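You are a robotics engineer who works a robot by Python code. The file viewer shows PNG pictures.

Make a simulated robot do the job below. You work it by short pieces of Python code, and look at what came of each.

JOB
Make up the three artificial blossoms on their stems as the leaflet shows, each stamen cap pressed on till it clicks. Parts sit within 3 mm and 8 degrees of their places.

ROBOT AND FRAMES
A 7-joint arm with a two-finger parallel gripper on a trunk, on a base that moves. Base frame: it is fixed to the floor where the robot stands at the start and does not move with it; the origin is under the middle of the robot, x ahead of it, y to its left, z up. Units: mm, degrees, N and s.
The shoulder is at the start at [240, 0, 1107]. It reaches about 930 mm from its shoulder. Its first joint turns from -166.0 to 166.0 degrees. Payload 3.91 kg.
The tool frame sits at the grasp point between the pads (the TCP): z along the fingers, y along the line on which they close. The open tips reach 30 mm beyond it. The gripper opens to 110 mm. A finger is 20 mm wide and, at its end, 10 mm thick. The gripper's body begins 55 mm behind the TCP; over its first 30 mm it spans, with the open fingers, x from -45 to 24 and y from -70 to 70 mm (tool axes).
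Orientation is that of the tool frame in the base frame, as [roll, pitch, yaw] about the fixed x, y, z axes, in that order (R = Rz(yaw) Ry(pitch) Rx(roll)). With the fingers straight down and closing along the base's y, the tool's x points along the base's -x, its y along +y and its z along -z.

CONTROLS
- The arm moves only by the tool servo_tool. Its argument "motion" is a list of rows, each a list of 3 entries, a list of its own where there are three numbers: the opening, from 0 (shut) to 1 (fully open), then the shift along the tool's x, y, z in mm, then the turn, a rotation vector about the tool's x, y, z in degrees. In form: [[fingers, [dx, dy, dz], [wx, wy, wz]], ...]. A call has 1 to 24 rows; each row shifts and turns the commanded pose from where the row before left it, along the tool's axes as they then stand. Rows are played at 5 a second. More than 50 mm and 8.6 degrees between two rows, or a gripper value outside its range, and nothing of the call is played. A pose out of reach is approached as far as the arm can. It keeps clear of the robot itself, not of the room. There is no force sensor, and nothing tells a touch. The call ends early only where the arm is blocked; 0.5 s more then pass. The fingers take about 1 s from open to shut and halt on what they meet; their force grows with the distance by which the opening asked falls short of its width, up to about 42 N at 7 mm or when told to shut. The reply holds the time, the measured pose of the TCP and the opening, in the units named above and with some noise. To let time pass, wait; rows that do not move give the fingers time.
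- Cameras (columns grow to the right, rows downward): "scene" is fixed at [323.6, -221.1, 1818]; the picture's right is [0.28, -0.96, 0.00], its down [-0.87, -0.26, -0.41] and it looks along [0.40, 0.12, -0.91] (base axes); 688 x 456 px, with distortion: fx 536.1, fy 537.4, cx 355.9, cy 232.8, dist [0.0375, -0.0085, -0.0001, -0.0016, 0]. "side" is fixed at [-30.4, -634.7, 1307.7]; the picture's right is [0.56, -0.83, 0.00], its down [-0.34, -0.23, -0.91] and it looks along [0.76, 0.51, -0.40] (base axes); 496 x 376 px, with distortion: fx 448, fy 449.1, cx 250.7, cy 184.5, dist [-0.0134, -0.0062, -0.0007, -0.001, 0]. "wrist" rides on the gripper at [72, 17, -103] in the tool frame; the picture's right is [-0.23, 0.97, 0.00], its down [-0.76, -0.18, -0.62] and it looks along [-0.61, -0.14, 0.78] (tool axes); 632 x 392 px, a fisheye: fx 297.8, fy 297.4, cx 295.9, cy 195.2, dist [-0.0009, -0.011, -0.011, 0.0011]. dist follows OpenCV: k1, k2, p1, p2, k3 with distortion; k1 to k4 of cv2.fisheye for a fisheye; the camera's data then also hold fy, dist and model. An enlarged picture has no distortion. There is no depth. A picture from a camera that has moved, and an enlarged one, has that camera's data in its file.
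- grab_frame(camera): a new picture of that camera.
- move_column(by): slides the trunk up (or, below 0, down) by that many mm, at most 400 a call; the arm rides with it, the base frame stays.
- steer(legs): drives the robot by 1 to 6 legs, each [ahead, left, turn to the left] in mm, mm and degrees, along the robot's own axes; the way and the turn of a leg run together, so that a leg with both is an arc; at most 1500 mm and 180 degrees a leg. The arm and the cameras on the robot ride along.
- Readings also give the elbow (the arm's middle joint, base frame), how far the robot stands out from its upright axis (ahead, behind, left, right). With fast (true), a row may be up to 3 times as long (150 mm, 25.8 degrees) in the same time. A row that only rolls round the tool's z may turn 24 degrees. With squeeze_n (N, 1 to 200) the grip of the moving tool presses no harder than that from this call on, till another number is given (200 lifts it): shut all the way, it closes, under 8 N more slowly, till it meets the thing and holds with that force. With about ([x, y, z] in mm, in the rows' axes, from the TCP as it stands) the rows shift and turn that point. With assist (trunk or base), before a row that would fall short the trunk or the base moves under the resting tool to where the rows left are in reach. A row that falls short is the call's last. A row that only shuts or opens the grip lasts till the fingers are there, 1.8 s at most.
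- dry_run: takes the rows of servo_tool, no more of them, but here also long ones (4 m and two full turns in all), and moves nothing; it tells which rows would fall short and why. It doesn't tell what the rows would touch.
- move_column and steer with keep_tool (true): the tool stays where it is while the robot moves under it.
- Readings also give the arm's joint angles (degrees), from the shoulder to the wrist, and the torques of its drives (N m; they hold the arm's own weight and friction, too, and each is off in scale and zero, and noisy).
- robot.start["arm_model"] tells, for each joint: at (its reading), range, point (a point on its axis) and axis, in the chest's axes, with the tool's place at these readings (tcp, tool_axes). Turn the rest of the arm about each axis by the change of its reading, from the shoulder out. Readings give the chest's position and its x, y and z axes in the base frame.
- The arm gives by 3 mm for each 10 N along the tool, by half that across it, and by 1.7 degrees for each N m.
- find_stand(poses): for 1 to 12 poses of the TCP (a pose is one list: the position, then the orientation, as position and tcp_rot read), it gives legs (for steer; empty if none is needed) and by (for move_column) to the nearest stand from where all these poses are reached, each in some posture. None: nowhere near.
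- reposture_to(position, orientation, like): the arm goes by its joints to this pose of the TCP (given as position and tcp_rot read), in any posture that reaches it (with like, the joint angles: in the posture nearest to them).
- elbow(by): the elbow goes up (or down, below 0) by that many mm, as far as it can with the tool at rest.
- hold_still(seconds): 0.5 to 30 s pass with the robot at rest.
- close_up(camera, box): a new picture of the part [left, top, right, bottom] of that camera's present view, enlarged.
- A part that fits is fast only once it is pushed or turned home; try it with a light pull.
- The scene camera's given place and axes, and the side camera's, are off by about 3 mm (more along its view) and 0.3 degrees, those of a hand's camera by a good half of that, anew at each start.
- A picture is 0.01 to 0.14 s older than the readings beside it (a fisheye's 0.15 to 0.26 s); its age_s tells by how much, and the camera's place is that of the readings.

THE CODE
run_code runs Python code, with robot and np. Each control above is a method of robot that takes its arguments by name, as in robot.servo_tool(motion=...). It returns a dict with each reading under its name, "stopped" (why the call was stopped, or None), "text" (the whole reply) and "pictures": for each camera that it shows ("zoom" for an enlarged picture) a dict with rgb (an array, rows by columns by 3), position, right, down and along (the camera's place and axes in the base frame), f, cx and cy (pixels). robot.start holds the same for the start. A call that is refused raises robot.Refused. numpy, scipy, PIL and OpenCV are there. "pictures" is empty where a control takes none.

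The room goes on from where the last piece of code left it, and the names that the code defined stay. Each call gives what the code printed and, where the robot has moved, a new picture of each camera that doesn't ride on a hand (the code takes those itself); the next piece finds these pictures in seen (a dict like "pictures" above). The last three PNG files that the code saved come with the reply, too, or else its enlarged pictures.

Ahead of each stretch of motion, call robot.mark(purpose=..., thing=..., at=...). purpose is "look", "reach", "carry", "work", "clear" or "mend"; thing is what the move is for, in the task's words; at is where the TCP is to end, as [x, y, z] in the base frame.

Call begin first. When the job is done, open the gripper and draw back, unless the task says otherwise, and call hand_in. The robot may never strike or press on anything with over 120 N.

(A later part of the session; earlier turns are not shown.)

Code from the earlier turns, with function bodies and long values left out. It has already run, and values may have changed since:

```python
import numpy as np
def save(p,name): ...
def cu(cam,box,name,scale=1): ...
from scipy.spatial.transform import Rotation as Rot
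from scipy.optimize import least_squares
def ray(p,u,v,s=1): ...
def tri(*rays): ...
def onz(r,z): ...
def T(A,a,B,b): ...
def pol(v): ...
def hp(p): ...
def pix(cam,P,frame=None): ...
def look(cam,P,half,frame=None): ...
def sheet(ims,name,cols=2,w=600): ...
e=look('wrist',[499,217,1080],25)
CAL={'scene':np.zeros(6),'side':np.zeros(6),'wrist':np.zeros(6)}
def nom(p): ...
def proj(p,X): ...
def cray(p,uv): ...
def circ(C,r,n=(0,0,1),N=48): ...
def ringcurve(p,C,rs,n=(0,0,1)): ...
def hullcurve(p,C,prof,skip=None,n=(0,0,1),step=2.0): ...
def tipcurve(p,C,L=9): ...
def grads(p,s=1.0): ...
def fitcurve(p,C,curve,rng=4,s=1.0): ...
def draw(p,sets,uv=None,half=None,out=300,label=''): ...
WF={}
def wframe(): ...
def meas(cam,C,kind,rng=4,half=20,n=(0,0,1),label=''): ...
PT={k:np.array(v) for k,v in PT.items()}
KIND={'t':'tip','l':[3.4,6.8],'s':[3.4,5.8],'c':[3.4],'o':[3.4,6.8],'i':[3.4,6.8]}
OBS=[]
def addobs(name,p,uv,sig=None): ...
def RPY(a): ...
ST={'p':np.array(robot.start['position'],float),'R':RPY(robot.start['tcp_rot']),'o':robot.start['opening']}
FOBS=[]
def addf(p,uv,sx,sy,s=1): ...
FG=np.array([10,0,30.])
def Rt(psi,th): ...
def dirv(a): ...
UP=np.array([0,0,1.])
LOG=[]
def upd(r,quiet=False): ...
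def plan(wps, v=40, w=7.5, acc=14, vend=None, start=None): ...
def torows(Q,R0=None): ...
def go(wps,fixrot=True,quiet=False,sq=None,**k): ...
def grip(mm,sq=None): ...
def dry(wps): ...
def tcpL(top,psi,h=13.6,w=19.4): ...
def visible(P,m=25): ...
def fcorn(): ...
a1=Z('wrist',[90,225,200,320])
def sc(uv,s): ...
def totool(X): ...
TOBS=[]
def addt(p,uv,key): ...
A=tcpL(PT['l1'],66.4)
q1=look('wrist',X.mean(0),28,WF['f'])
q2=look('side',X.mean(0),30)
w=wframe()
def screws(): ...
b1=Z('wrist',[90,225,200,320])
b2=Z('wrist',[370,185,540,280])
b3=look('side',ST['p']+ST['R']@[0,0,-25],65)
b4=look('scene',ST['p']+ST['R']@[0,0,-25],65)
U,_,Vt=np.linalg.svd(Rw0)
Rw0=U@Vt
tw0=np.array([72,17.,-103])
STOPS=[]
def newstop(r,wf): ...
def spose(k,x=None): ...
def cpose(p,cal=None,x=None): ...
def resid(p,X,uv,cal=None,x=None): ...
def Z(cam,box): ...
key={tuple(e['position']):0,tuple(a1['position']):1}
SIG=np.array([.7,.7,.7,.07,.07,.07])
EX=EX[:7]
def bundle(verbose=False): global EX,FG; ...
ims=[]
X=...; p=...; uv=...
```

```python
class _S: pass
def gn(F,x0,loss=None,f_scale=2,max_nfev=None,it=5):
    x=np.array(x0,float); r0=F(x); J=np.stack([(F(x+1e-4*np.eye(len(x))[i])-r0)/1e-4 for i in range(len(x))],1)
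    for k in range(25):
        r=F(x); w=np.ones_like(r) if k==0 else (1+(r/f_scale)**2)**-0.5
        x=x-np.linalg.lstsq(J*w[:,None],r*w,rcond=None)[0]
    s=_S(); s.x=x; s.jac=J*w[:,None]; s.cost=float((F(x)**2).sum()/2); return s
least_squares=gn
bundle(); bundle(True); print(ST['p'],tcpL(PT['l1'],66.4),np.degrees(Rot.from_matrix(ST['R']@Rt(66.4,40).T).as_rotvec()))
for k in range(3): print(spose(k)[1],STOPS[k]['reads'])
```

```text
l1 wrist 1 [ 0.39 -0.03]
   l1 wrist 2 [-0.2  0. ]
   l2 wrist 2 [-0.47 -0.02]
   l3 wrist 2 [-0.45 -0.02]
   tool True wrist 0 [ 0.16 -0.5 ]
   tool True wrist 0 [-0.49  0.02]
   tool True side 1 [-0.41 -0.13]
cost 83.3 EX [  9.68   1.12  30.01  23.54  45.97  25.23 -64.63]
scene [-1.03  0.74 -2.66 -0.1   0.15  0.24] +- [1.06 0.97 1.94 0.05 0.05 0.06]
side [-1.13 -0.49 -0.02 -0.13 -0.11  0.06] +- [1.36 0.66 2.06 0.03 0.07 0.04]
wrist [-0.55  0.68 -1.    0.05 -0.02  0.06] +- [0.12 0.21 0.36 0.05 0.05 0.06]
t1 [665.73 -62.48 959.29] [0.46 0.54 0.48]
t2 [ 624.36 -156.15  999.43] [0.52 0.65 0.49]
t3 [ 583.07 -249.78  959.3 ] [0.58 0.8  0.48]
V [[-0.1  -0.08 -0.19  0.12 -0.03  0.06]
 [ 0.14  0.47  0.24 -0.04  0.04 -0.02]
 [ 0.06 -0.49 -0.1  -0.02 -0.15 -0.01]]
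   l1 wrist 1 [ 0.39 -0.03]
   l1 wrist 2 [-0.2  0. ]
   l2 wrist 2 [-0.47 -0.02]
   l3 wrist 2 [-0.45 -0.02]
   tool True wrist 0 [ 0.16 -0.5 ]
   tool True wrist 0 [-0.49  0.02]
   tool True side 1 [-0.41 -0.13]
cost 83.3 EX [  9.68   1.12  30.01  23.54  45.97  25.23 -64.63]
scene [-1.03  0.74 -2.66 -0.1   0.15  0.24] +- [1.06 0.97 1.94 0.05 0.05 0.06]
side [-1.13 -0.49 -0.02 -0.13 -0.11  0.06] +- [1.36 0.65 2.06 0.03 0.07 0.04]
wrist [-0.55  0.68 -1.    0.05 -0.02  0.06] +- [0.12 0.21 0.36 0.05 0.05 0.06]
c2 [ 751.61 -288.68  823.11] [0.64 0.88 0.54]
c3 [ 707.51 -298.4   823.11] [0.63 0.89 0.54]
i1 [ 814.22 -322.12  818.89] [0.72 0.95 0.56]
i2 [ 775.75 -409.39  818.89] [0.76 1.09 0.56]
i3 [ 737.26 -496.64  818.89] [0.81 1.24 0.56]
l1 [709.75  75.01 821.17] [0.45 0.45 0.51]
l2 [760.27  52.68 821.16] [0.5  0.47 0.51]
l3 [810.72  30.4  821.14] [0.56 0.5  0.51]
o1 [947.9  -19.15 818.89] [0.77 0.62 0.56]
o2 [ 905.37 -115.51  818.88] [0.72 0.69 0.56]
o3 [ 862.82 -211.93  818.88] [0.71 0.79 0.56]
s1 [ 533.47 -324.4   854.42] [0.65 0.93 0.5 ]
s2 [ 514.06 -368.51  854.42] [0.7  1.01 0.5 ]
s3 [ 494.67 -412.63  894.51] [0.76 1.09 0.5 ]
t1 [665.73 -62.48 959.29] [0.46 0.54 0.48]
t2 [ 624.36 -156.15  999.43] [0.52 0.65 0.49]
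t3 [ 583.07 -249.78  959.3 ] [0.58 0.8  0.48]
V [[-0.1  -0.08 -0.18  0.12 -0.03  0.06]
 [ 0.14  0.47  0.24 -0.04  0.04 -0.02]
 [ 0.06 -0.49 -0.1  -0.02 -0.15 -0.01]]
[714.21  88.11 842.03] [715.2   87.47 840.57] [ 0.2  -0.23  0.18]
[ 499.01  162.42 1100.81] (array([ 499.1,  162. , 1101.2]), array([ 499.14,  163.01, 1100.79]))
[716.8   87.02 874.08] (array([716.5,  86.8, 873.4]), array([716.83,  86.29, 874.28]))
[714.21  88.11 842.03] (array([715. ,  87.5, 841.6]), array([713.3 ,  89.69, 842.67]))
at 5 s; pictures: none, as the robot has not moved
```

```python
for k in range(3):
    ob=[o for o in OBS if o['p']['cam']=='wrist' and o['p']['stop']==k]
    F=lambda x: np.concatenate([x/SIG/2]+[resid(o['p'],PT[o['name']],o['uv'],None,x)/0.05 for o in ob])
    s=gn(F,np.zeros(6)); print(k,s.x,STOPS[k]['x']); print([(o['name'],resid(o['p'],PT[o['name']],o['uv'],None,s.x).round(2).tolist()) for o in ob])
for o in TOBS:
    R,pp=spose(o['stop']); Xt=[EX[3],[EX[4],EX[5],-EX[5],-EX[4]][o['key']],EX[6]]; print(o['stop'],o['p']['cam'],o['key'],resid(o['p'],pp+R@Xt,o['uv']))
for hf in (8,14,20,30,50):
    p,uv,im=meas('wrist',PT['l2'],KIND['l'],rng=2,half=hf); print(hf,p['f'],resid(p,PT['l2'],uv))
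```

```text
0 [-0.18 -0.05 -0.31  0.1  -0.04  0.06] [-0.1  -0.08 -0.18  0.12 -0.03  0.06]
[('l1', [0.02, -0.0]), ('l2', [-0.01, 0.0]), ('l3', [-0.01, -0.01]), ('t2', [0.0, 0.0]), ('t3', [-0.02, -0.0]), ('s1', [0.01, -0.01]), ('s2', [0.01, 0.01])]
1 [-0.13  0.7   1.01  0.03  0.12 -0.01] [ 0.14  0.47  0.24 -0.04  0.04 -0.02]
[('l1', [0.03, 0.02]), ('l2', [-0.01, 0.01]), ('l3', [-0.02, -0.06]), ('o1', [0.02, -0.01]), ('o2', [-0.01, 0.0]), ('o3', [-0.01, 0.02])]
2 [ 0.28 -0.51  0.89  0.07  0.06 -0.03] [ 0.06 -0.49 -0.1  -0.02 -0.15 -0.01]
[('l1', [0.04, 0.05]), ('l2', [-0.03, -0.03]), ('l3', [-0.01, -0.04]), ('o1', [0.0, -0.0]), ('o2', [0.0, 0.0]), ('o3', [-0.01, 0.03])]
1 wrist 0 [-0.04 -0.03]
1 side 0 [0.05 0.04]
1 scene 0 [ 0.01 -0.02]
1 wrist 1 [-0.08  0.13]
1 side 1 [-0.    0.03]
1 scene 1 [-0.01  0.09]
1 wrist 2 [0.1  0.02]
1 side 2 [ 0.02 -0.23]
1 scene 2 [-0.13  0.17]
1 wrist 3 [0.16 0.01]
1 side 3 [-0.1  -0.01]
1 scene 3 [-0.15  0.05]
2 side 0 [-0.16  0.14]
2 scene 0 [ 0.04 -0.02]
2 side 1 [-0.07  0.04]
2 scene 1 [ 0.25 -0.06]
2 side 2 [ 0.27 -0.22]
2 scene 2 [ 0.12 -0.06]
2 side 3 [ 0.21 -0.33]
2 scene 3 [ 0.11 -0.05]
8 2357.7 [-0.48 -0.04]
14 2006.9 [-0.5  -0.05]
20 1397.2 [-0.5  -0.04]
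30 896.4 [-0.47 -0.  ]
50 469.0 [-0.46  0.04]
at 5 s; pictures: 148_zoom.png, 149_zoom.png, 150_zoom.png
```

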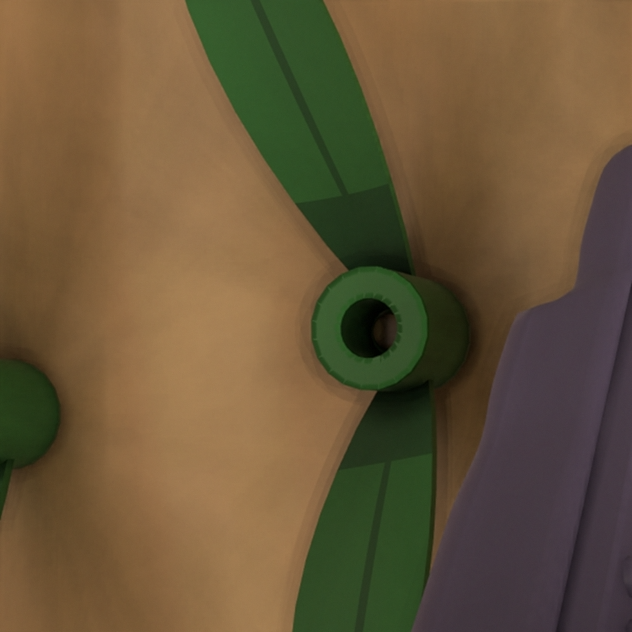

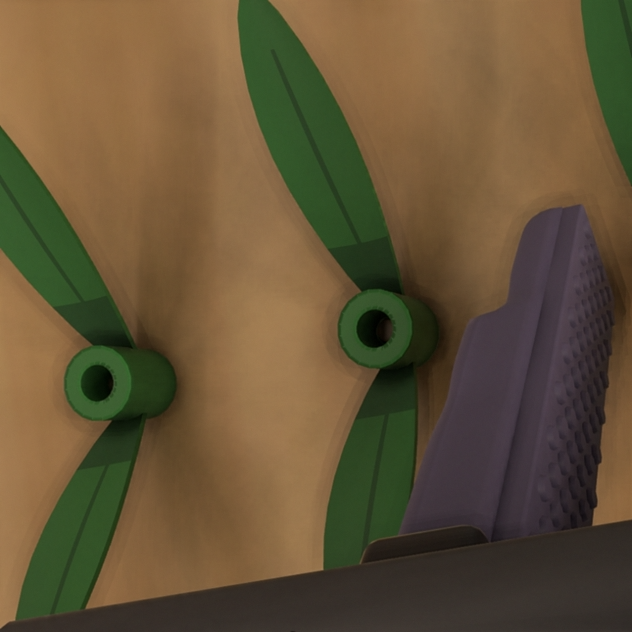

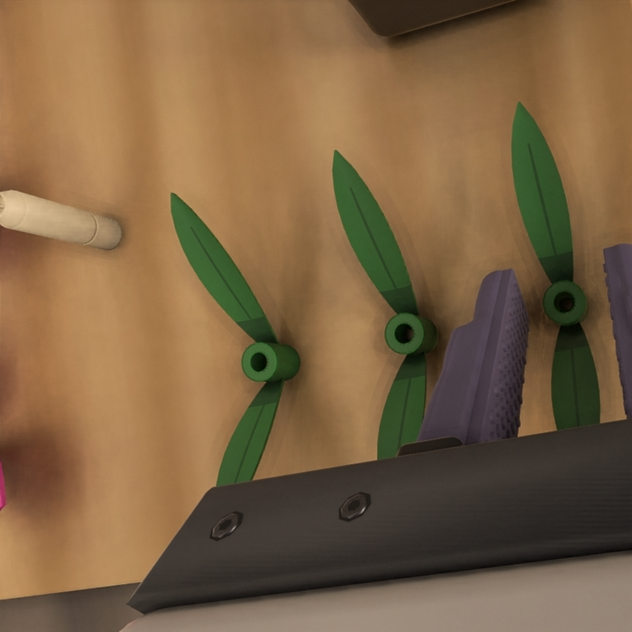

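```python
TOBS=[o for o in TOBS if o['stop']!=2]
LIVE=set(PT)
def locate(names=None,show=None,add=False,rng=3.5,scr=False):
    w=wframe(); k=newstop(ST['r'],w); ST['R'],ST['p']=spose(k); ob=[];ims=[]
    for n in (names if names is not None else sorted(LIVE)):
        if n in LIVE and visible(PT[n]) and not hidden(PT[n]):
            p,uv,im=meas('wrist',PT[n],KIND[n[0]],rng=rng,label=n); ims.append(im)
            if LASTS[0]>1.7: ob.append((n,p,uv))
    F=lambda x: np.concatenate([x/SIG]+[resid(p,PT[n],uv,None,x)/0.08 for n,p,uv in ob])
    x=gn(F,np.zeros(6)).x; keep=[o for o in ob if np.abs(resid(o[1],PT[o[0]],o[2],None,x)).max()<0.6]
    if len(keep)<len(ob): print('   dropped',[o[0] for o in ob if not any(o is q for q in keep)]); ob=keep; x=gn(F,np.zeros(6)).x
    STOPS[k]['x']=x; ST['R'],ST['p']=spose(k)
    print('   located',ST['p'],'x',x,'rot',np.degrees(Rot.from_matrix(ST['R']@Rt(ST['psi'],ST['th']).T).as_rotvec()),{n:round(float(np.abs(resid(p,PT[n],uv)).max()),2) for n,p,uv in ob})
    if add:
        for n,p,uv in ob: addobs(n,p,uv)
    if show and ims: sheet(ims,show,6,200)
    return ims
LASTS=[0]
def meas(cam,C,kind,rng=4,half=16,n=(0,0,1),label=''):
    p=look(cam,C,half,WF['f'] if cam=='wrist' else None)
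    cur=kind(p,C) if callable(kind) else tipcurve(p,C) if kind=='tip' else ringcurve(p,C,kind,n)
    uv,pts,s=fitcurve(p,C,cur,rng,s=1.5 if cam=='wrist' else 1); R,t=cpose(p); k=p['f']/((np.array(C)-t)@R[:,2]); LASTS[0]=s*(1.25 if cam=='wrist' else 1)
    return p,uv,draw(p,[pts[::2],uv],uv,13*k,200,label+' '+cam[:2]+' %.1f'%LASTS[0])
def hidden(P):
    X=totool(P); L=np.linspace(0,1,200)[:,None]*(X-tw0)+tw0; o=ST['o']/2
    body=(L[:,2]<-53)&(L[:,0]<27)&(np.abs(L[:,1])<58); fin=(L[:,2]<32)&(np.abs(L[:,0])<12)&(np.abs(L[:,1])>o-1)&(np.abs(L[:,1])<o+15)
    return bool((body|fin).any())
A=tcpL(PT['l1'],66.4)
r=robot.servo_tool(motion=[[22/110,(ST['R'].T@(A-ST['p'])).tolist(),[0,0,0]],[0,[0,0,0],[0,0,0]]],squeeze_n=15); upd(r); ST['oc']=0
LIVE.discard('l1'); ims=locate(add=True); print(A)
p,uv,im=meas('wrist',PT['l1'],KIND['l'],label='l1'); Xh=onz(cray(p,uv),PT['l1'][2]); print(Xh-PT['l1'],totool(Xh))
sheet(ims+[im],'a.png',6,200); sheet([look('wrist',PT['l1'],35,WF['f']),look('side',PT['l1'],25)],'b.png')
```

```text
t 6.1 p [715.8, 88.2, 841.8] rot [-179.7, -40.1, -113.9] open 13.2 stopped None 
   q [-63.8, 88.1, 103.5, 85.4, 50.0, 80.5, 100.4] tq [-0.28, 19.06, -8.73, -0.05, -0.84, 0.07, -0.07]
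   located [715.65  88.19 840.53] x [ 0.28  0.18 -1.34  0.02  0.06 -0.  ] rot [-0.17 -0.22 -0.09] {'l2': 0.02, 'l3': 0.03, 'o1': 0.03}
[715.2   87.47 840.57]
[ 0.21 -0.27  0.  ] [-1.28 -0.11 24.22]
at 6 s; pictures: scene, side, a.png, b.png
```

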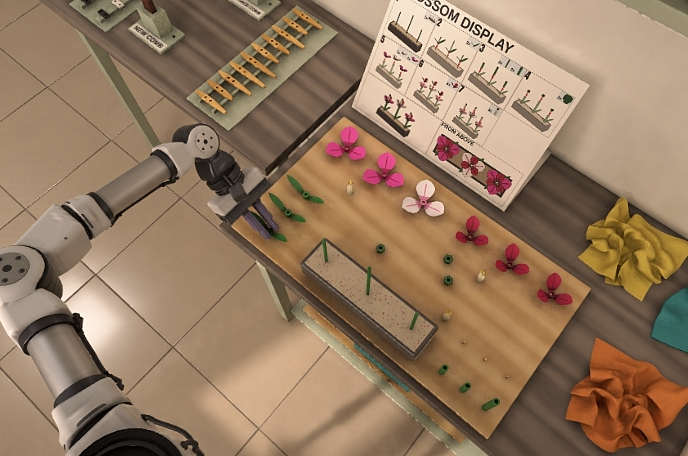

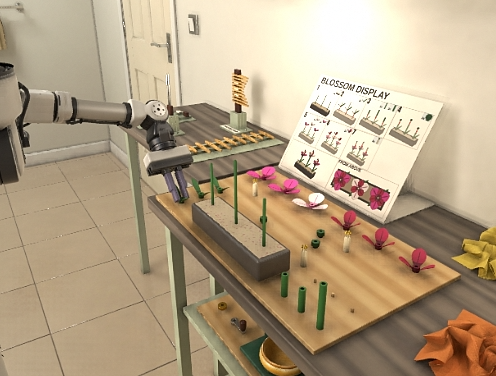

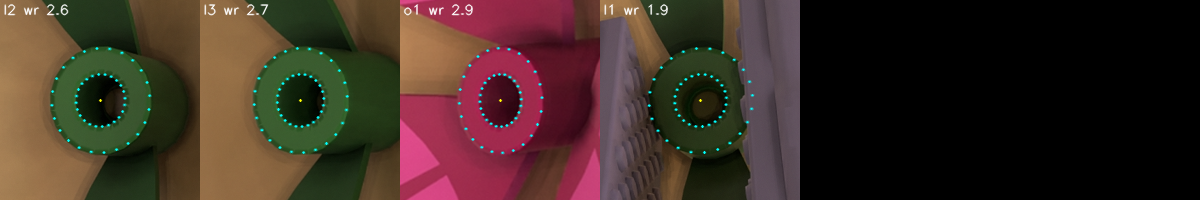

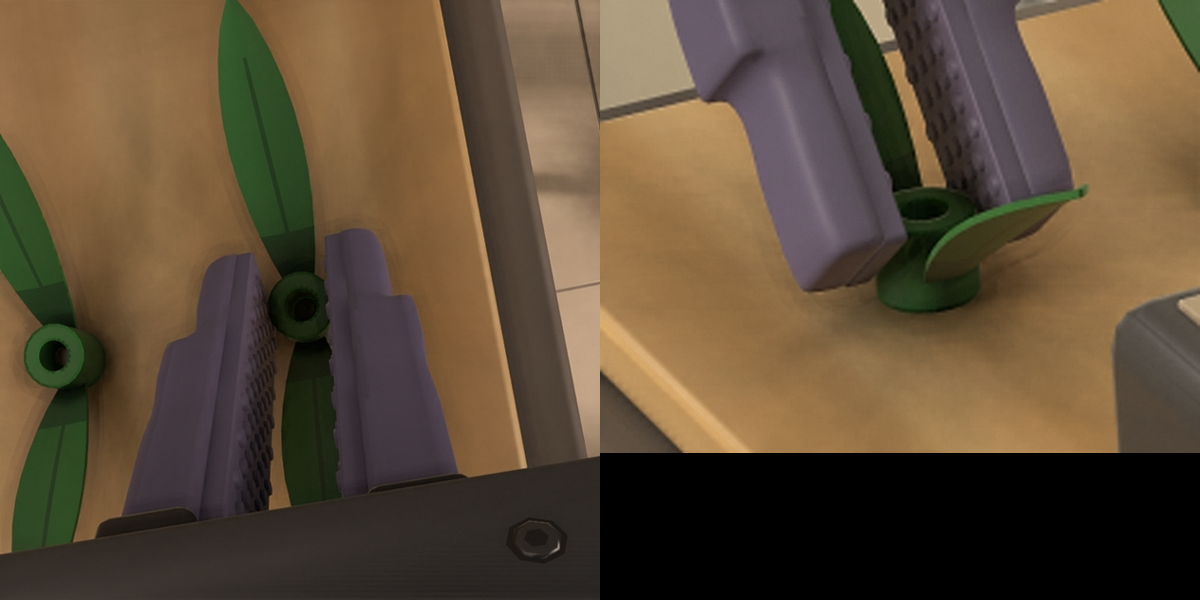

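```python
def go(wps,fixrot=True,quiet=False,sq=None,settle=0,tail=None,**k):
    Q=plan(wps,**k); rows=torows(Q,ST['R'] if fixrot else None); kw={} if sq is None else {'squeeze_n':sq}
    rows+=[[rows[-1][0],[0,0,0],[0,0,0]]]*settle
    oc=Q[-1,5]
    if tail is not None: rows.append([tail/110,[0,0,0],[0,0,0]]); oc=tail
    for i in range(0,len(rows),24):
        r=robot.servo_tool(motion=rows[i:i+24],**kw); upd(r,quiet)
        if r['stopped']: print('STOPPED',r['text']); break
    ST.update(psi=Q[-1,3],th=Q[-1,4],oc=oc,aim=Q[-1,:3].copy())
    print('   rows',len(rows),'aim',Q[-1,:3],'read err',ST['p']-Q[-1,:3])
    return r
G={'top':totool(Xh),'ax':ST['R'].T@UP,'h':12}
def tcpfor(top,psi,th): return np.array(top)-Rt(psi,th)@G['top']
t=PT['t1']; B=tcpfor(t+UP*(12+6),126.4,40); seat=tcpfor([t[0],t[1],872],126.4,40)
robot.mark(purpose='carry',thing='leaf pair',at=seat.round(1).tolist())
P0=ST['p'].copy()
go([(P0+UP*15,66.4,40,0,0),(P0+UP*120+[-5,-15,0],85,40,0,70),(B+UP*40,126.4,40,0,35),(B,126.4,40,0)],settle=2,vend=8)
ims=locate(add=True); print(ST['p']-ST['aim'])
def held(kind=None,rng=2):
    C=ST['p']+ST['R']@G['top']; n=ST['R']@G['ax']; p,uv,im=meas('wrist',C,kind or [3.4,6.8],rng=rng,n=n,label='held'); X=onz(cray(p,uv),C[2]); return X,X-C,im
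X,dX,im=held(); print('held',X,dX,'to stem',X-t)
sheet(ims+[im],'a.png',6,200)
q1=look('wrist',t,30,WF['f']);q2=look('side',t+UP*8,25);q3=look('scene',t+UP*8,25)
sheet([draw(q,[proj(q,circ(t,1.4,N=16)),proj(q,circ(X-UP*12,7)),proj(q,circ(X,7))],out=560) for q in (q1,q2,q3)],'b.png',3,560)
```

```text
t 9.7 p [655.2, -53.1, 994.8] rot [179.9, -39.9, -53.8] open 13.2 stopped None 
   q [-77.1, 102.6, 87.0, 134.1, 81.4, 43.5, -4.0] tq [0.15, 12.28, -8.06, -2.15, -0.14, -0.65, 0.02]
   rows 15 aim [656.99 -50.8  996.66] read err [-1.79 -2.3  -1.86]
   dropped ['t1']
   located [656.72 -52.91 995.3 ] x [ 0.88  0.11 -0.3  -0.01  0.12 -0.02] rot [ 0.02  0.2  -0.25] {'l2': 0.04, 'l3': 0.02, 'o1': 0.01, 'o2': 0.05, 's1': 0.02}
[-0.27 -2.11 -1.37]
held [665.26 -64.58 975.89] [-0.08  0.04  0.  ] to stem [-0.47 -2.1  16.6 ]
at 10 s; pictures: scene, side, a.png, b.png
```

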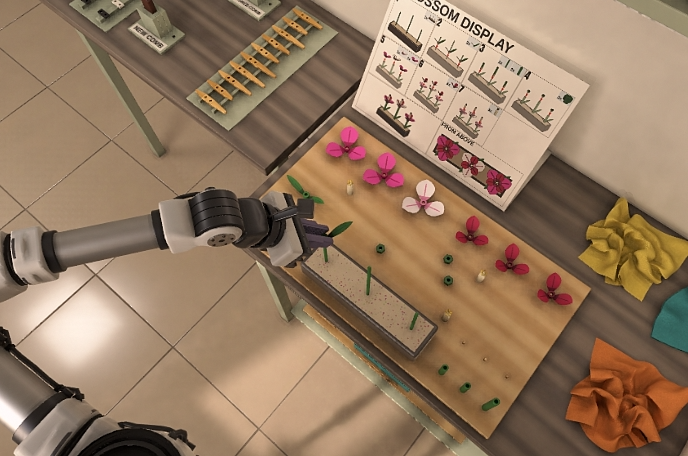

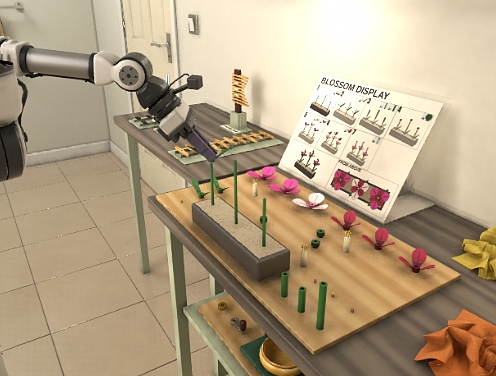

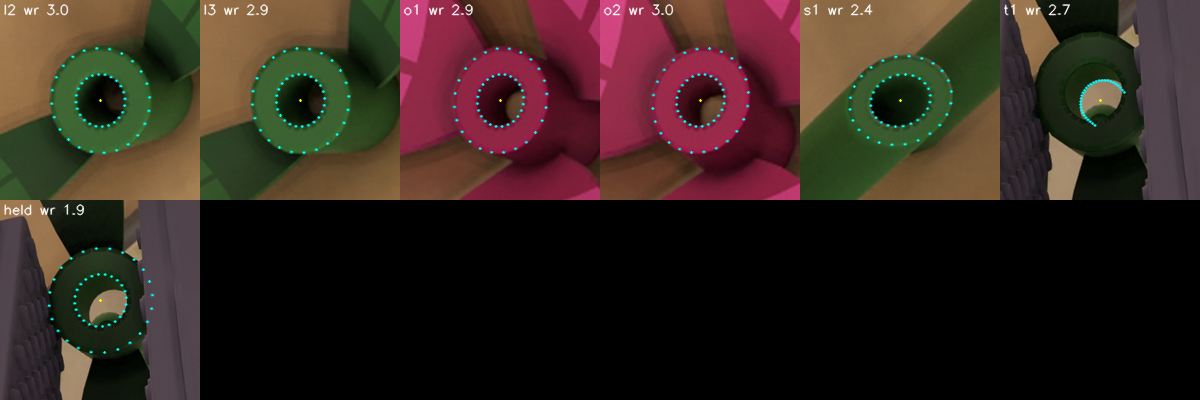

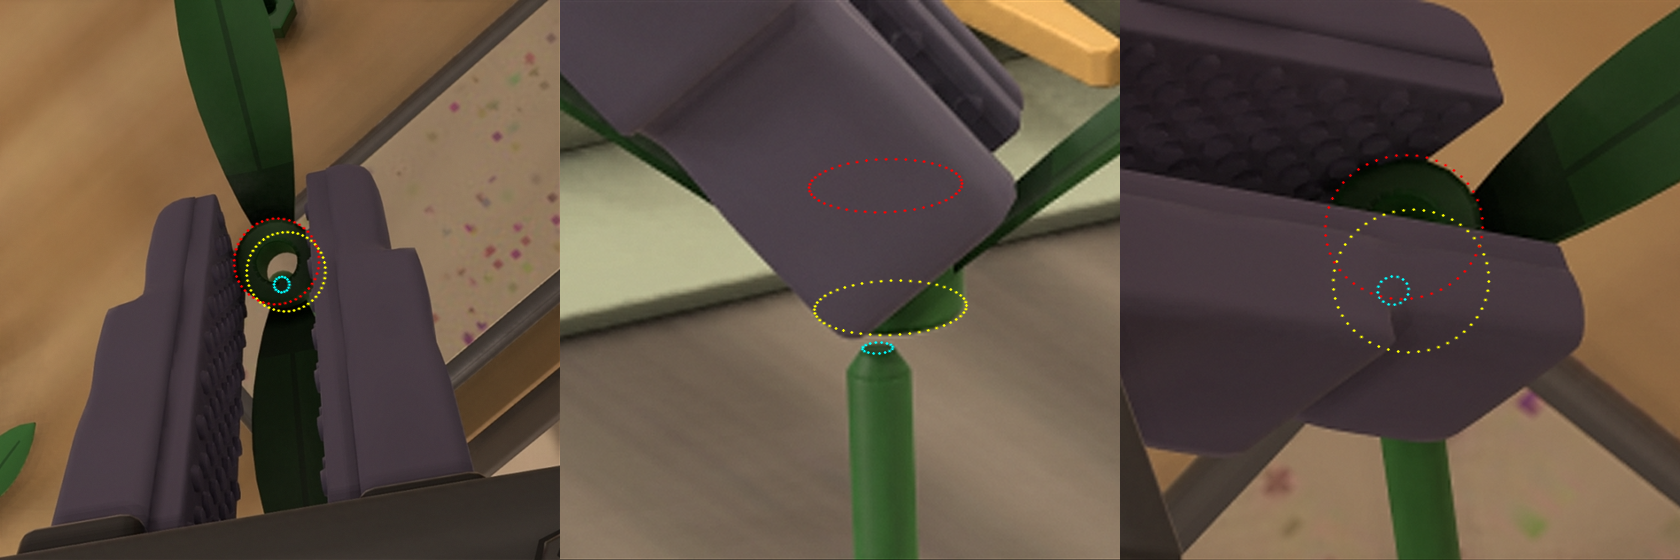

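```python
ims=[]
def basecurve(p,C): return hullcurve(p,C,[(0,3),(10,3)],1)
for n in ('t1','t2','t3'):
    C=np.r_[PT[n][:2],859.5]; rs=[]
    for cam in ('side','scene'):
        p,uv,im=meas(cam,C,basecurve,rng=2.5,label=n); rs.append(cray(p,uv)); ims.append(im)
    print(n,tri(*rs),PT[n])
sheet(ims,'c.png',6,200)
CMD={'p':ST['p'].copy(),'R':ST['R'].copy()}
def servo(rows,**kw):
    r=robot.servo_tool(motion=rows,**kw)
    for _,d,w_ in rows: CMD['p']=CMD['p']+CMD['R']@np.array(d); CMD['R']=CMD['R']@Rot.from_rotvec(np.radians(w_)).as_matrix()
    return r
def go(wps,fixrot=True,quiet=False,sq=None,settle=0,tail=None,**k):
    Q=plan(wps,**k); rows=torows(Q,ST['R']) if fixrot else [[float(np.clip(Q[i,5]/110,0,1)),(ST['R'].T@(Q[i,:3]-Q[i-1,:3])).round(3).tolist(),[0,0,0]] for i in range(1,len(Q))]
    kw={} if sq is None else {'squeeze_n':sq}
    rows+=[[rows[-1][0],[0,0,0],[0,0,0]]]*settle
    oc=Q[-1,5]
    if tail is not None: rows.append([tail/110,[0,0,0],[0,0,0]]); oc=tail
    for i in range(0,len(rows),24):
        r=servo(rows[i:i+24],**kw); upd(r,quiet)
        if r['stopped']: print('STOPPED',r['text']); break
    ST.update(psi=Q[-1,3],th=Q[-1,4],oc=oc,aim=Q[-1,:3].copy())
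    print('   rows',len(rows),'aim',Q[-1,:3],'read err',ST['p']-Q[-1,:3])
    return r
G['top']=totool(X)
P1=ST['p']+np.r_[(t-X)[:2],0]
go([(P1-UP*1,126.4,40,0,0),(P1-UP*3,126.4,40,0,0)],fixrot=False,v=3,acc=10,settle=1)
ims=locate(['l2','l3','o1','o2','s1','c2','c3','t2']); X,dX,im=held(); print('held',X,dX,'to stem',X-t, 'true-cmd',ST['p']-CMD['p'])
q1=look('wrist',t,20,WF['f']);q2=look('side',t+UP*8,25)
sheet([draw(q,[proj(q,circ(t,1.4,N=16)),proj(q,circ(X-UP*12,3.4))],out=560) for q in (q1,q2)],'b.png',2,560)
```

```text
t1 (array([665.63, -62.47, 859.41]), [0.03, 0.03]) [665.73 -62.48 959.29]
t2 (array([ 624.31, -156.12,  859.4 ]), [0.03, 0.03]) [ 624.36 -156.15  999.43]
t3 (array([ 582.98, -249.77,  859.38]), [0.01, 0.01]) [ 583.07 -249.78  959.3 ]
t 10.4 p [657.1, -50.2, 993.8] rot [179.9, -39.9, -53.8] open 13.2 stopped None 
   q [-77.4, 102.4, 87.3, 133.9, 81.4, 43.5, -3.5] tq [-0.01, 12.22, -7.9, -1.82, 0.02, -0.83, 0.0]
   rows 3 aim [657.19 -50.81 992.3 ] read err [-0.09  0.61  1.5 ]
   located [657.27 -50.84 993.75] x [-0.   -0.98  0.05 -0.02  0.03 -0.08] rot [ 0.06  0.12 -0.3 ] {'l2': 0.01, 'l3': 0.01, 'o1': 0.02, 'o2': 0.02}
held [665.84 -62.49 974.34] [0.02 0.02 0.  ] to stem [ 0.11 -0.01 15.05] true-cmd [ 0.08 -0.03  1.45]
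at 10 s; pictures: scene, side, c.png, b.png
```

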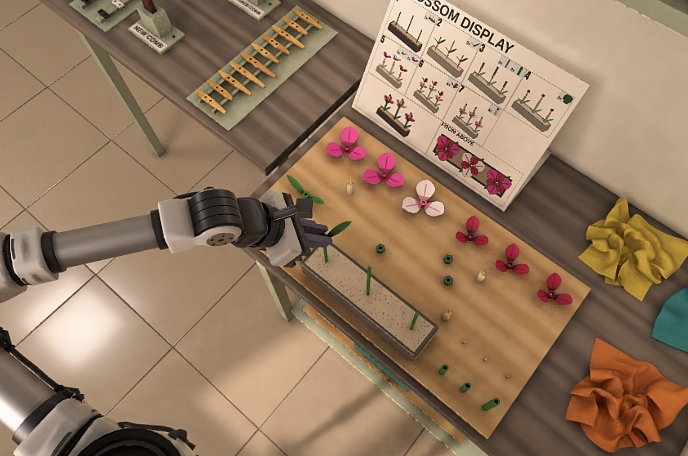

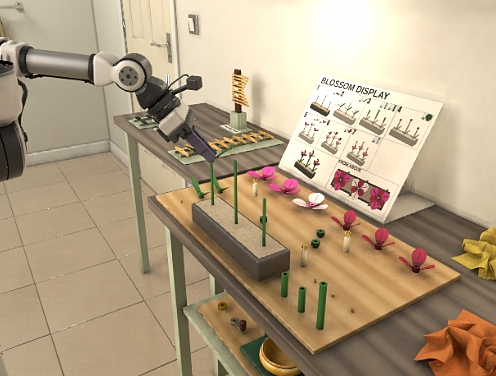

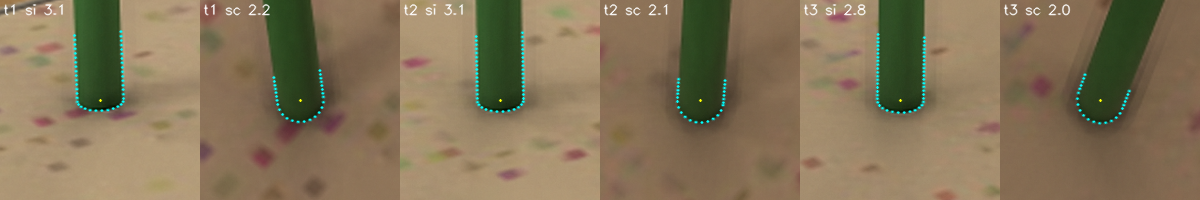

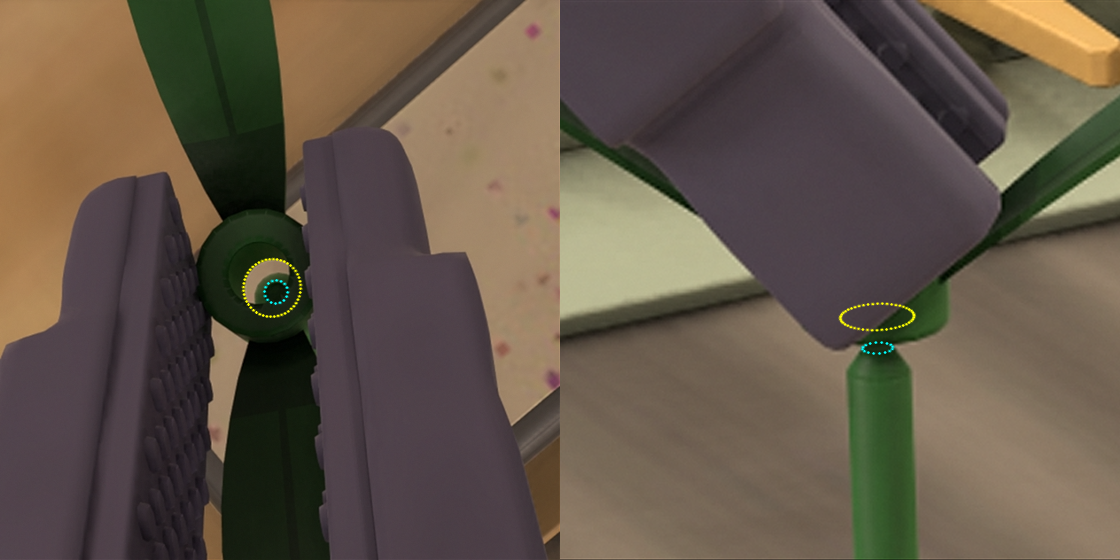

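```python
SOIL=859.4
def godown(dz,dxy=(0,0),first=8,v=22,settle=1,**k):
    # straight down, slow at the start where the tip enters the hole
    d=np.r_[dxy,0.]; steps=[]; s=0; u=3.
    while s<dz-1e-6:
        st=min(u if s<first else min(u*2,v),max(3.,np.sqrt(2*5*(dz-s))*0.75),dz-s); u=st if s>=first else 4.; steps.append(st); s+=st
    o=ST['oc']/110; Rk=ST['R'].T
    rows=([[o,(Rk@d).round(3).tolist(),[0,0,0]]] if np.linalg.norm(d)>0.5 else [])
    rows+=[[o,(Rk@(-UP*st+(d if (i==0 and not rows) else 0))).round(3).tolist(),[0,0,0]] for i,st in enumerate(steps)]+[[o,[0,0,0],[0,0,0]]]*settle
    ST['aim']=ST['p']+d-UP*dz
    r=servo(rows,**k); upd(r); print('   rows',len(rows),'aim',ST['aim']); return r
godown(X[2]-(SOIL+12+1.0),(t-X)[:2])
ims=locate(); X,dX,im=held(); print('held',X,dX,'to stem',X-t,'true-ncmd',ST['p']-CMD['p'])
q1=look('wrist',X,50,WF['f']);q2=look('side',X,45)
sheet([draw(q,[proj(q,circ(X-UP*12,7))],out=600) for q in (q1,q2)],'b.png',2,600); sheet(ims+[im],'a.png',6,200)
```

```text
t 13.0 p [657.0, -50.6, 891.7] rot [180.0, -40.2, -53.8] open 13.2 stopped None 
   q [-74.6, 96.4, 103.5, 133.6, 100.0, 35.9, -8.2] tq [-0.6, 13.76, -7.18, -0.26, -0.09, -0.16, -0.05]
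   rows 12 aim [657.16 -50.83 891.8 ]
   located [656.77 -50.43 891.84] x [ 0.43  0.23  0.06 -0.02  0.07 -0.01] rot [-0.09 -0.04 -0.25] {'l3': 0.04, 'o1': 0.04, 'o2': 0.01, 't1': 0.02}
held [665.32 -61.84 872.49] [-0.07  0.29  0.  ] to stem [ -0.41   0.63 -86.8 ] true-ncmd [-0.18  0.44  1.48]
at 13 s; pictures: scene, side, b.png, a.png
```

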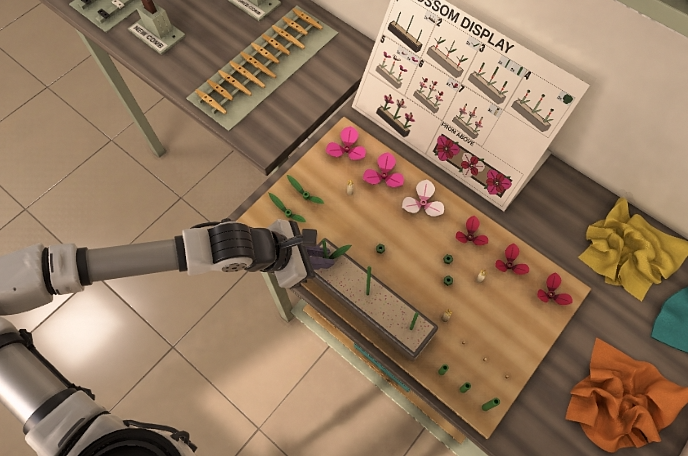

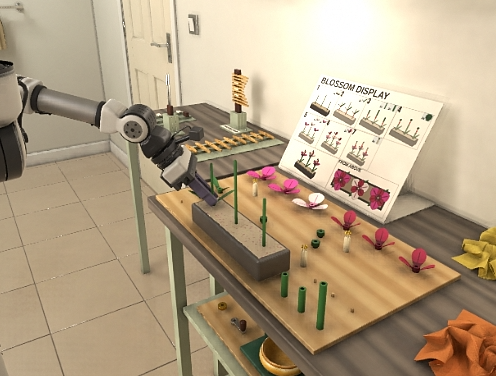

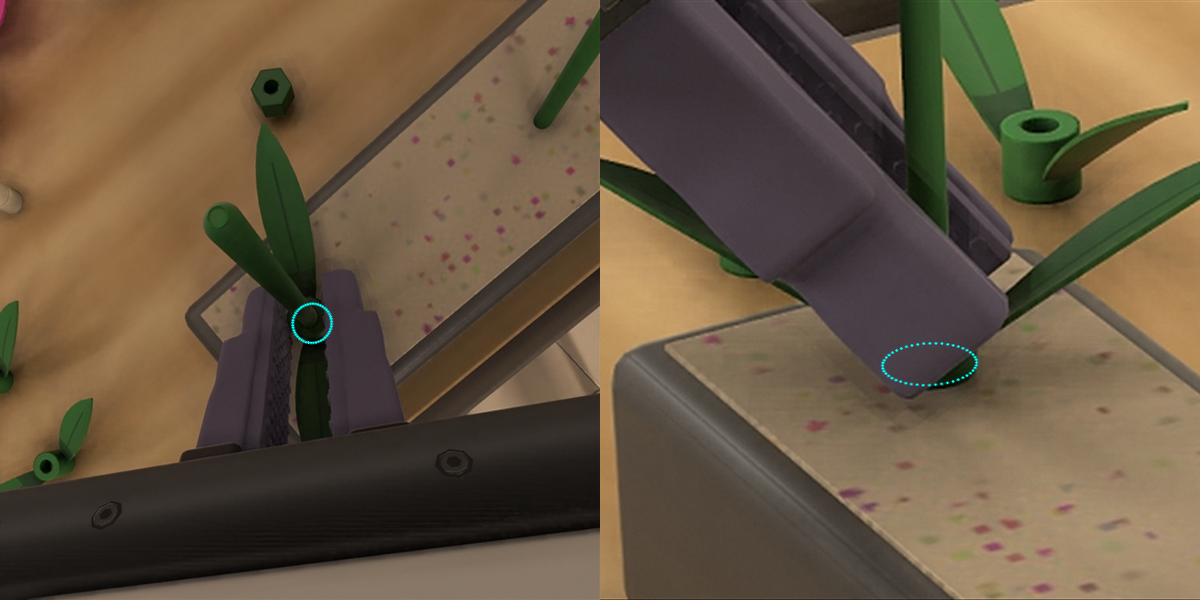

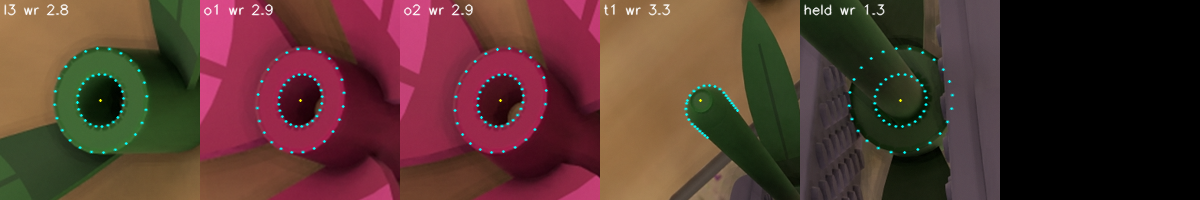

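```python
P0=ST['p'].copy(); back=-Rt(126.4,40)[:,2]
robot.mark(purpose='clear',thing='leaf pair',at=(P0+back*70).round(1).tolist())
grip(27)
A=tcpL(PT['l2'],66.4)
robot.mark(purpose='reach',thing='leaf pair',at=A.round(1).tolist())
go([(P0+back*85,126.4,40,27,35),(A+UP*95+[-15,0,0],72,40,27,45),(A+UP*40,66.4,40,27,15),(A+UP*7,66.4,40,27)],settle=1,vend=8)
ims=locate(add=True); print(ST['p']-ST['aim'],'true-cmd',ST['p']-CMD['p'])
sheet(ims,'a.png',6,200)
def leafcheck(t):
    top=np.r_[t[:2],SOIL+12]; pts=np.array([top+dirv(a)*52.3+UP*24.3 for a in (126.4,-53.6)])
    return [draw(q,[proj(q,pts),proj(q,circ(top,7)),proj(q,circ(top-UP*12,7))],out=600) for q in (look('scene',top+UP*10,60),look('side',top+UP*10,60))]
sheet(leafcheck(PT['t1']),'b.png')
```

```text
t 13.9 p [656.8, -48.9, 891.6] rot [-180.0, -39.8, -53.4] open 27.3 stopped None 
   q [-74.5, 96.7, 103.3, 134.0, 100.8, 36.5, -9.7] tq [0.74, 13.7, -8.06, -0.37, -0.12, -0.66, 0.01]
t 17.4 p [764.5, 62.9, 848.8] rot [179.7, -40.3, -113.4] open 27.3 stopped None 
   q [-55.6, 79.9, 92.5, 74.5, 58.9, 89.0, 96.3] tq [-0.09, 20.61, -8.55, 0.98, -0.84, 0.03, -0.08]
   rows 16 aim [765.71  65.14 847.56] read err [-1.21 -2.24  1.24]
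   located [766.11  63.71 846.72] x [ 1.27  0.13 -1.89  0.01  0.05  0.01] rot [-0.17  0.32 -0.02] {'l2': 0.01, 'l3': 0.03, 'o1': 0.04, 'o2': 0.02}
[ 0.39 -1.43 -0.84] true-cmd [-0.58  1.5   0.83]
at 17 s; pictures: scene, side, a.png, b.png
```

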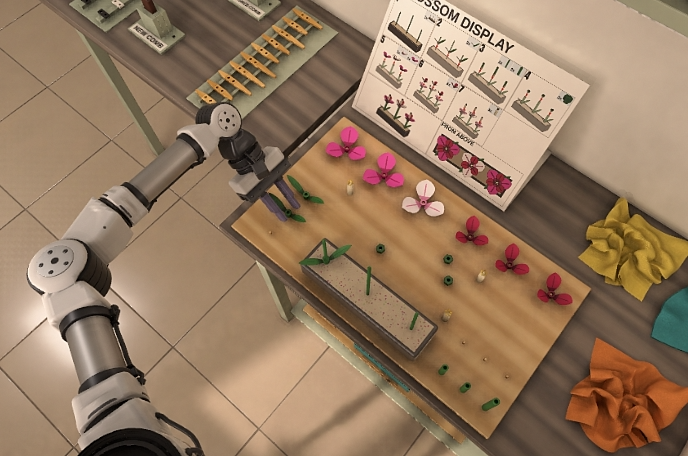

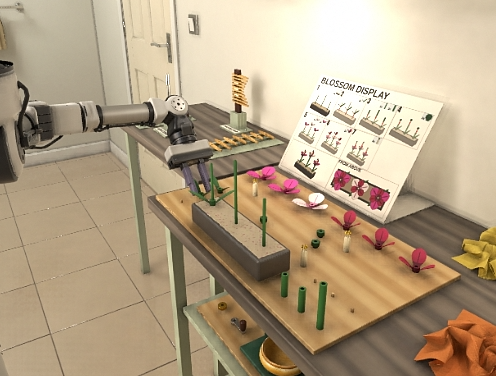

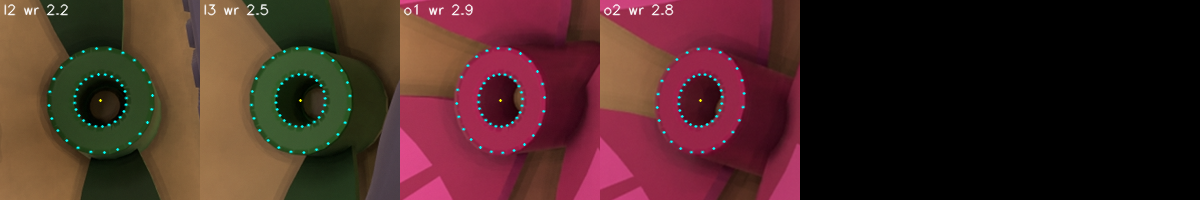

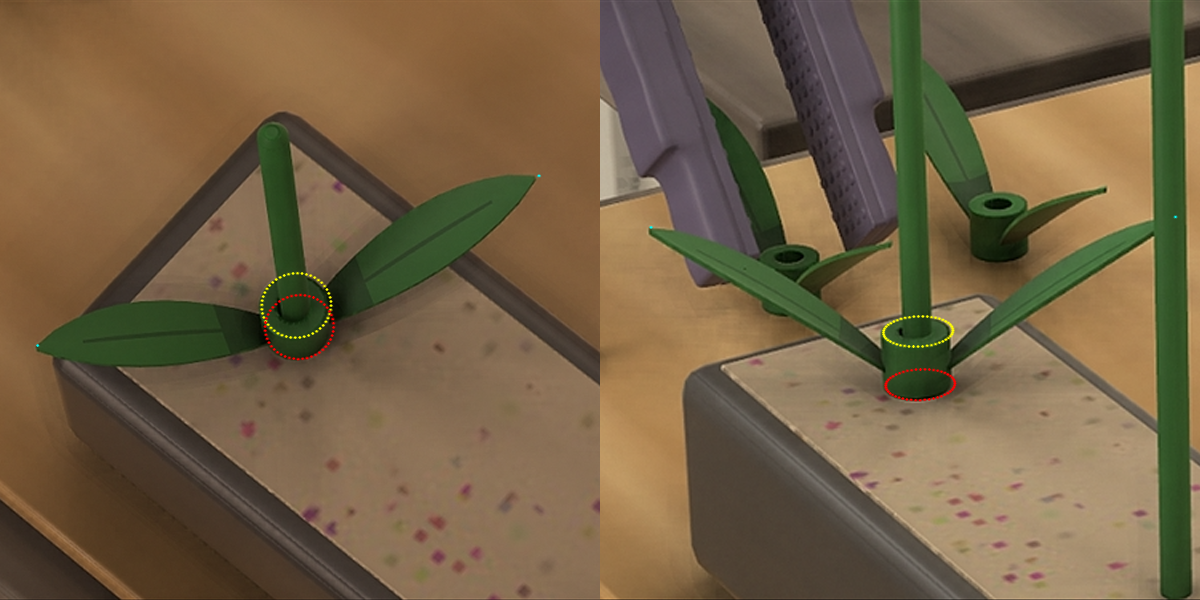

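```python
def grip(mm,sq=None):
    keep=(ST['p'].copy(),ST['R'].copy()); kw={} if sq is None else {'squeeze_n':sq}
    r=servo([[mm/110,[0,0,0],[0,0,0]]],**kw); upd(r); ST['oc']=mm; ST['p'],ST['R']=keep; return r
def takeit(A,sq=15,narrow=None):
    d=ST['R'].T@(A-ST['p']); o=ST['oc']/110; o2=o if narrow is None else narrow/110
    r=servo([[o,(d*.6).tolist(),[0,0,0]],[o2,(d*.4).tolist(),[0,0,0]],[0,[0,0,0],[0,0,0]]],squeeze_n=sq); upd(r); ST['oc']=0; ST['aim']=A
def gripped(name,h,kind=None):
    LIVE.discard(name); ims=locate(add=False); print('   grasp err',ST['p']-ST['aim'])
    p,uv,im=meas('wrist',PT[name],kind or KIND[name[0]],label=name,rng=2); Xh=onz(cray(p,uv),PT[name][2]); print('   part moved',Xh-PT[name],'in tool',totool(Xh))
    G.update(top=totool(Xh),ax=ST['R'].T@UP,h=h); return ims+[im]
takeit(A); ims=gripped('l2',12)
assert 12<ST['o']<15
t=PT['t2']; B=tcpfor(t+UP*(12+6),126.4,40); seat=tcpfor([t[0],t[1],872],126.4,40)
robot.mark(purpose='carry',thing='leaf pair',at=seat.round(1).tolist())
P0=ST['p'].copy()
go([(P0+UP*15,66.4,40,0,0),(P0+UP*190+[-15,-25,0],82,40,0,90),(B+UP*35,126.4,40,0,35),(B,126.4,40,0)],settle=2,vend=8)
def hover(t,h,kind=None,name='b.png'):
    ims=locate([n for n in sorted(LIVE) if PT[n] is not t],add=True); print('   aim err',ST['p']-ST['aim'],'true-cmd',ST['p']-CMD['p'])
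    X,dX,im=held(kind); G['top']=totool(X); n=ST['R']@G['ax']; Bt=X-n*h; print('   held',X,'slip',dX,'bottom to tip',Bt-t,'axis',np.degrees(n[:2]))
    q1=look('wrist',t,20,WF['f']);q2=look('side',t+UP*8,22)
    sheet([draw(q,[proj(q,circ(t,1.4,N=16)),proj(q,circ(Bt,3.4))],out=400) for q in (q1,q2)]+[im],name,3,400)
    return X,Bt
X,Bt=hover(t,12)
```

```text
t 19.5 p [765.0, 65.3, 841.4] rot [179.9, -40.2, -113.5] open 13.4 stopped None 
   q [-55.6, 79.4, 92.8, 74.1, 59.4, 88.6, 96.8] tq [0.83, 20.14, -8.52, 0.57, -0.96, 0.19, 0.02]
   located [765.65  65.18 840.46] x [ 0.37 -0.39 -1.16  0.04  0.04 -0.03] rot [-0.11  0.17 -0.  ] {'l3': 0.03, 'o1': 0.01, 'o2': 0.02}
   grasp err [-0.06  0.04 -0.1 ]
   part moved [-0.09 -0.11  0.  ] in tool [-1.94 -0.07 23.62]
t 23.0 p [617.2, -145.6, 1036.5] rot [-179.9, -40.1, -53.9] open 13.4 stopped None 
   q [-65.9, 106.7, 78.5, 139.7, 88.6, 47.8, -28.5] tq [0.26, 12.08, -7.06, -3.48, 0.2, -0.73, 0.04]
   rows 17 aim [ 616.18 -145.18 1036.77] read err [ 1.02 -0.42 -0.27]
   located [ 617.32 -146.35 1035.83] x [-0.48 -0.53 -1.11 -0.07  0.17 -0.04] rot [-0.05  0.   -0.26] {'c3': 0.03, 'o1': 0.03, 'o2': 0.01, 'o3': 0.04, 's1': 0.03, 's2': 0.02, 's3': 0.02, 't3': 0.03}
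   aim err [ 1.14 -1.17 -0.94] true-cmd [ 2.41 -0.91 -0.07]
   held [ 625.4  -157.32 1016.49] slip [-0.06  0.05  0.  ] bottom to tip [ 1.03 -1.14  5.07] axis [ 0.01 -0.16]
at 23 s; pictures: scene, side, b.png
```

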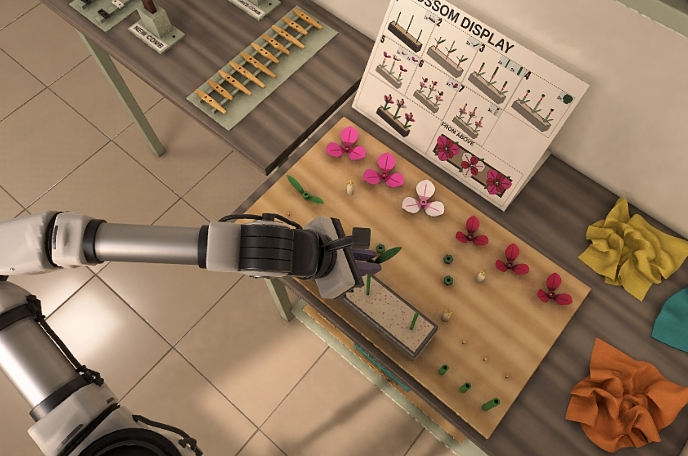

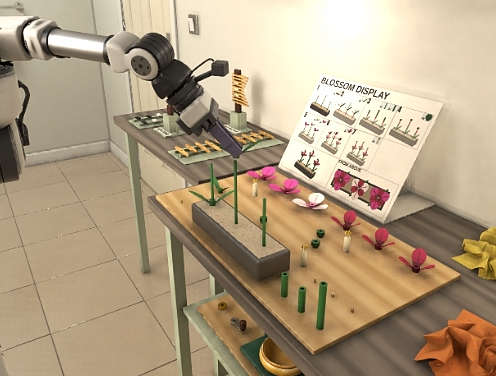

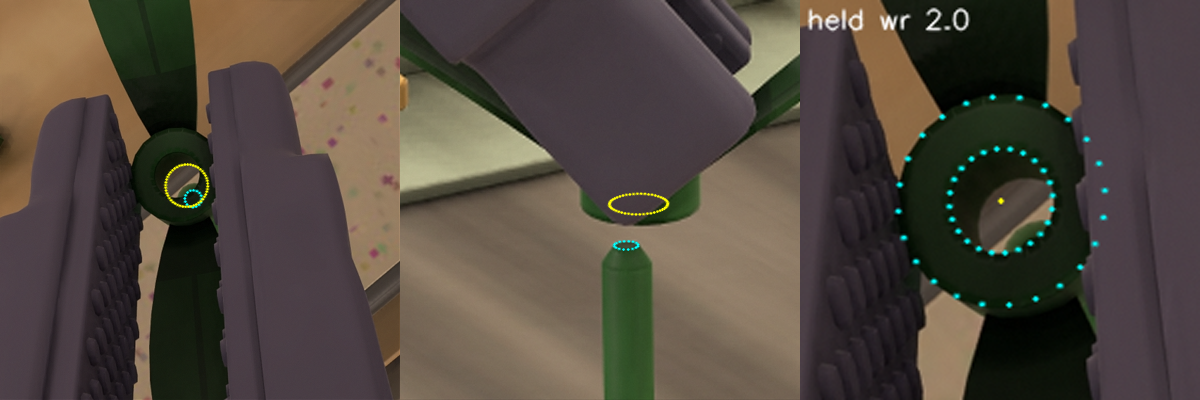

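```python
def godown(dz,dxy=(0,0),first=8,v=22,settle=1,lean=(0,0),**k):
    d=np.r_[dxy,0.]; steps=[]; s=0; u=3.; dn=np.r_[lean[0]/100,lean[1]/100,-1]
    while s<dz-1e-6:
        st=min(u if s<first else min(u*2,v),max(3.,np.sqrt(2*5*(dz-s))*0.75),dz-s); u=st if s>=first else 4.; steps.append(st); s+=st
    o=ST['oc']/110; Rk=ST['R'].T
    rows=[[o,(Rk@(dn*st*(0.5 if i==0 else 1)+(d if i==0 else 0))).round(3).tolist(),[0,0,0]] for i,st in [(0,steps[0]),(1,steps[0]/2)]+list(enumerate(steps))[1:]]+[[o,[0,0,0],[0,0,0]]]*settle
    ST['aim']=ST['p']+d-UP*dz
    r=servo(rows,**k); upd(r); print('   rows',len(rows),'aim',ST['aim']); return r
godown(X[2]-(SOIL+12+0.7),(t-Bt)[:2],lean=(0.2,-0.3))
def seated(name='b.png',h=12):
    ims=locate(); X=ST['p']+ST['R']@G['top']; print('   top at',X,'to stem',(X-t)[:2],'aim err',ST['p']-ST['aim'],'true-cmd',ST['p']-CMD['p'])
    q1=look('wrist',X,45,WF['f']);q2=look('side',X,40)
    sheet([draw(q,[proj(q,circ(X,7)),proj(q,circ(X-UP*h,7))],out=500) for q in (q1,q2)],name,2,500); return X
X=seated()
```

```text
t 26.1 p [615.2, -143.8, 893.2] rot [-179.7, -40.3, -53.9] open 13.0 stopped None 
   q [-62.5, 93.8, 102.6, 141.5, 121.3, 44.4, -37.4] tq [1.25, 12.45, -6.54, 1.76, -0.49, -0.55, 0.01]
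   rows 15 aim [ 616.29 -145.21  891.43]
   located [ 615.29 -144.22  893.1 ] x [ 0.15 -0.52 -0.02 -0.06  0.07 -0.02] rot [-0.08 -0.27 -0.21] {'l3': 0.03, 'o2': 0.01, 'o3': 0.01, 't1': 0.03}
   top at [ 623.47 -155.21  873.82] to stem [-0.89  0.95] aim err [-1.    0.99  1.67] true-cmd [0.87 0.47 1.6 ]
at 26 s; pictures: scene, side, b.png
```

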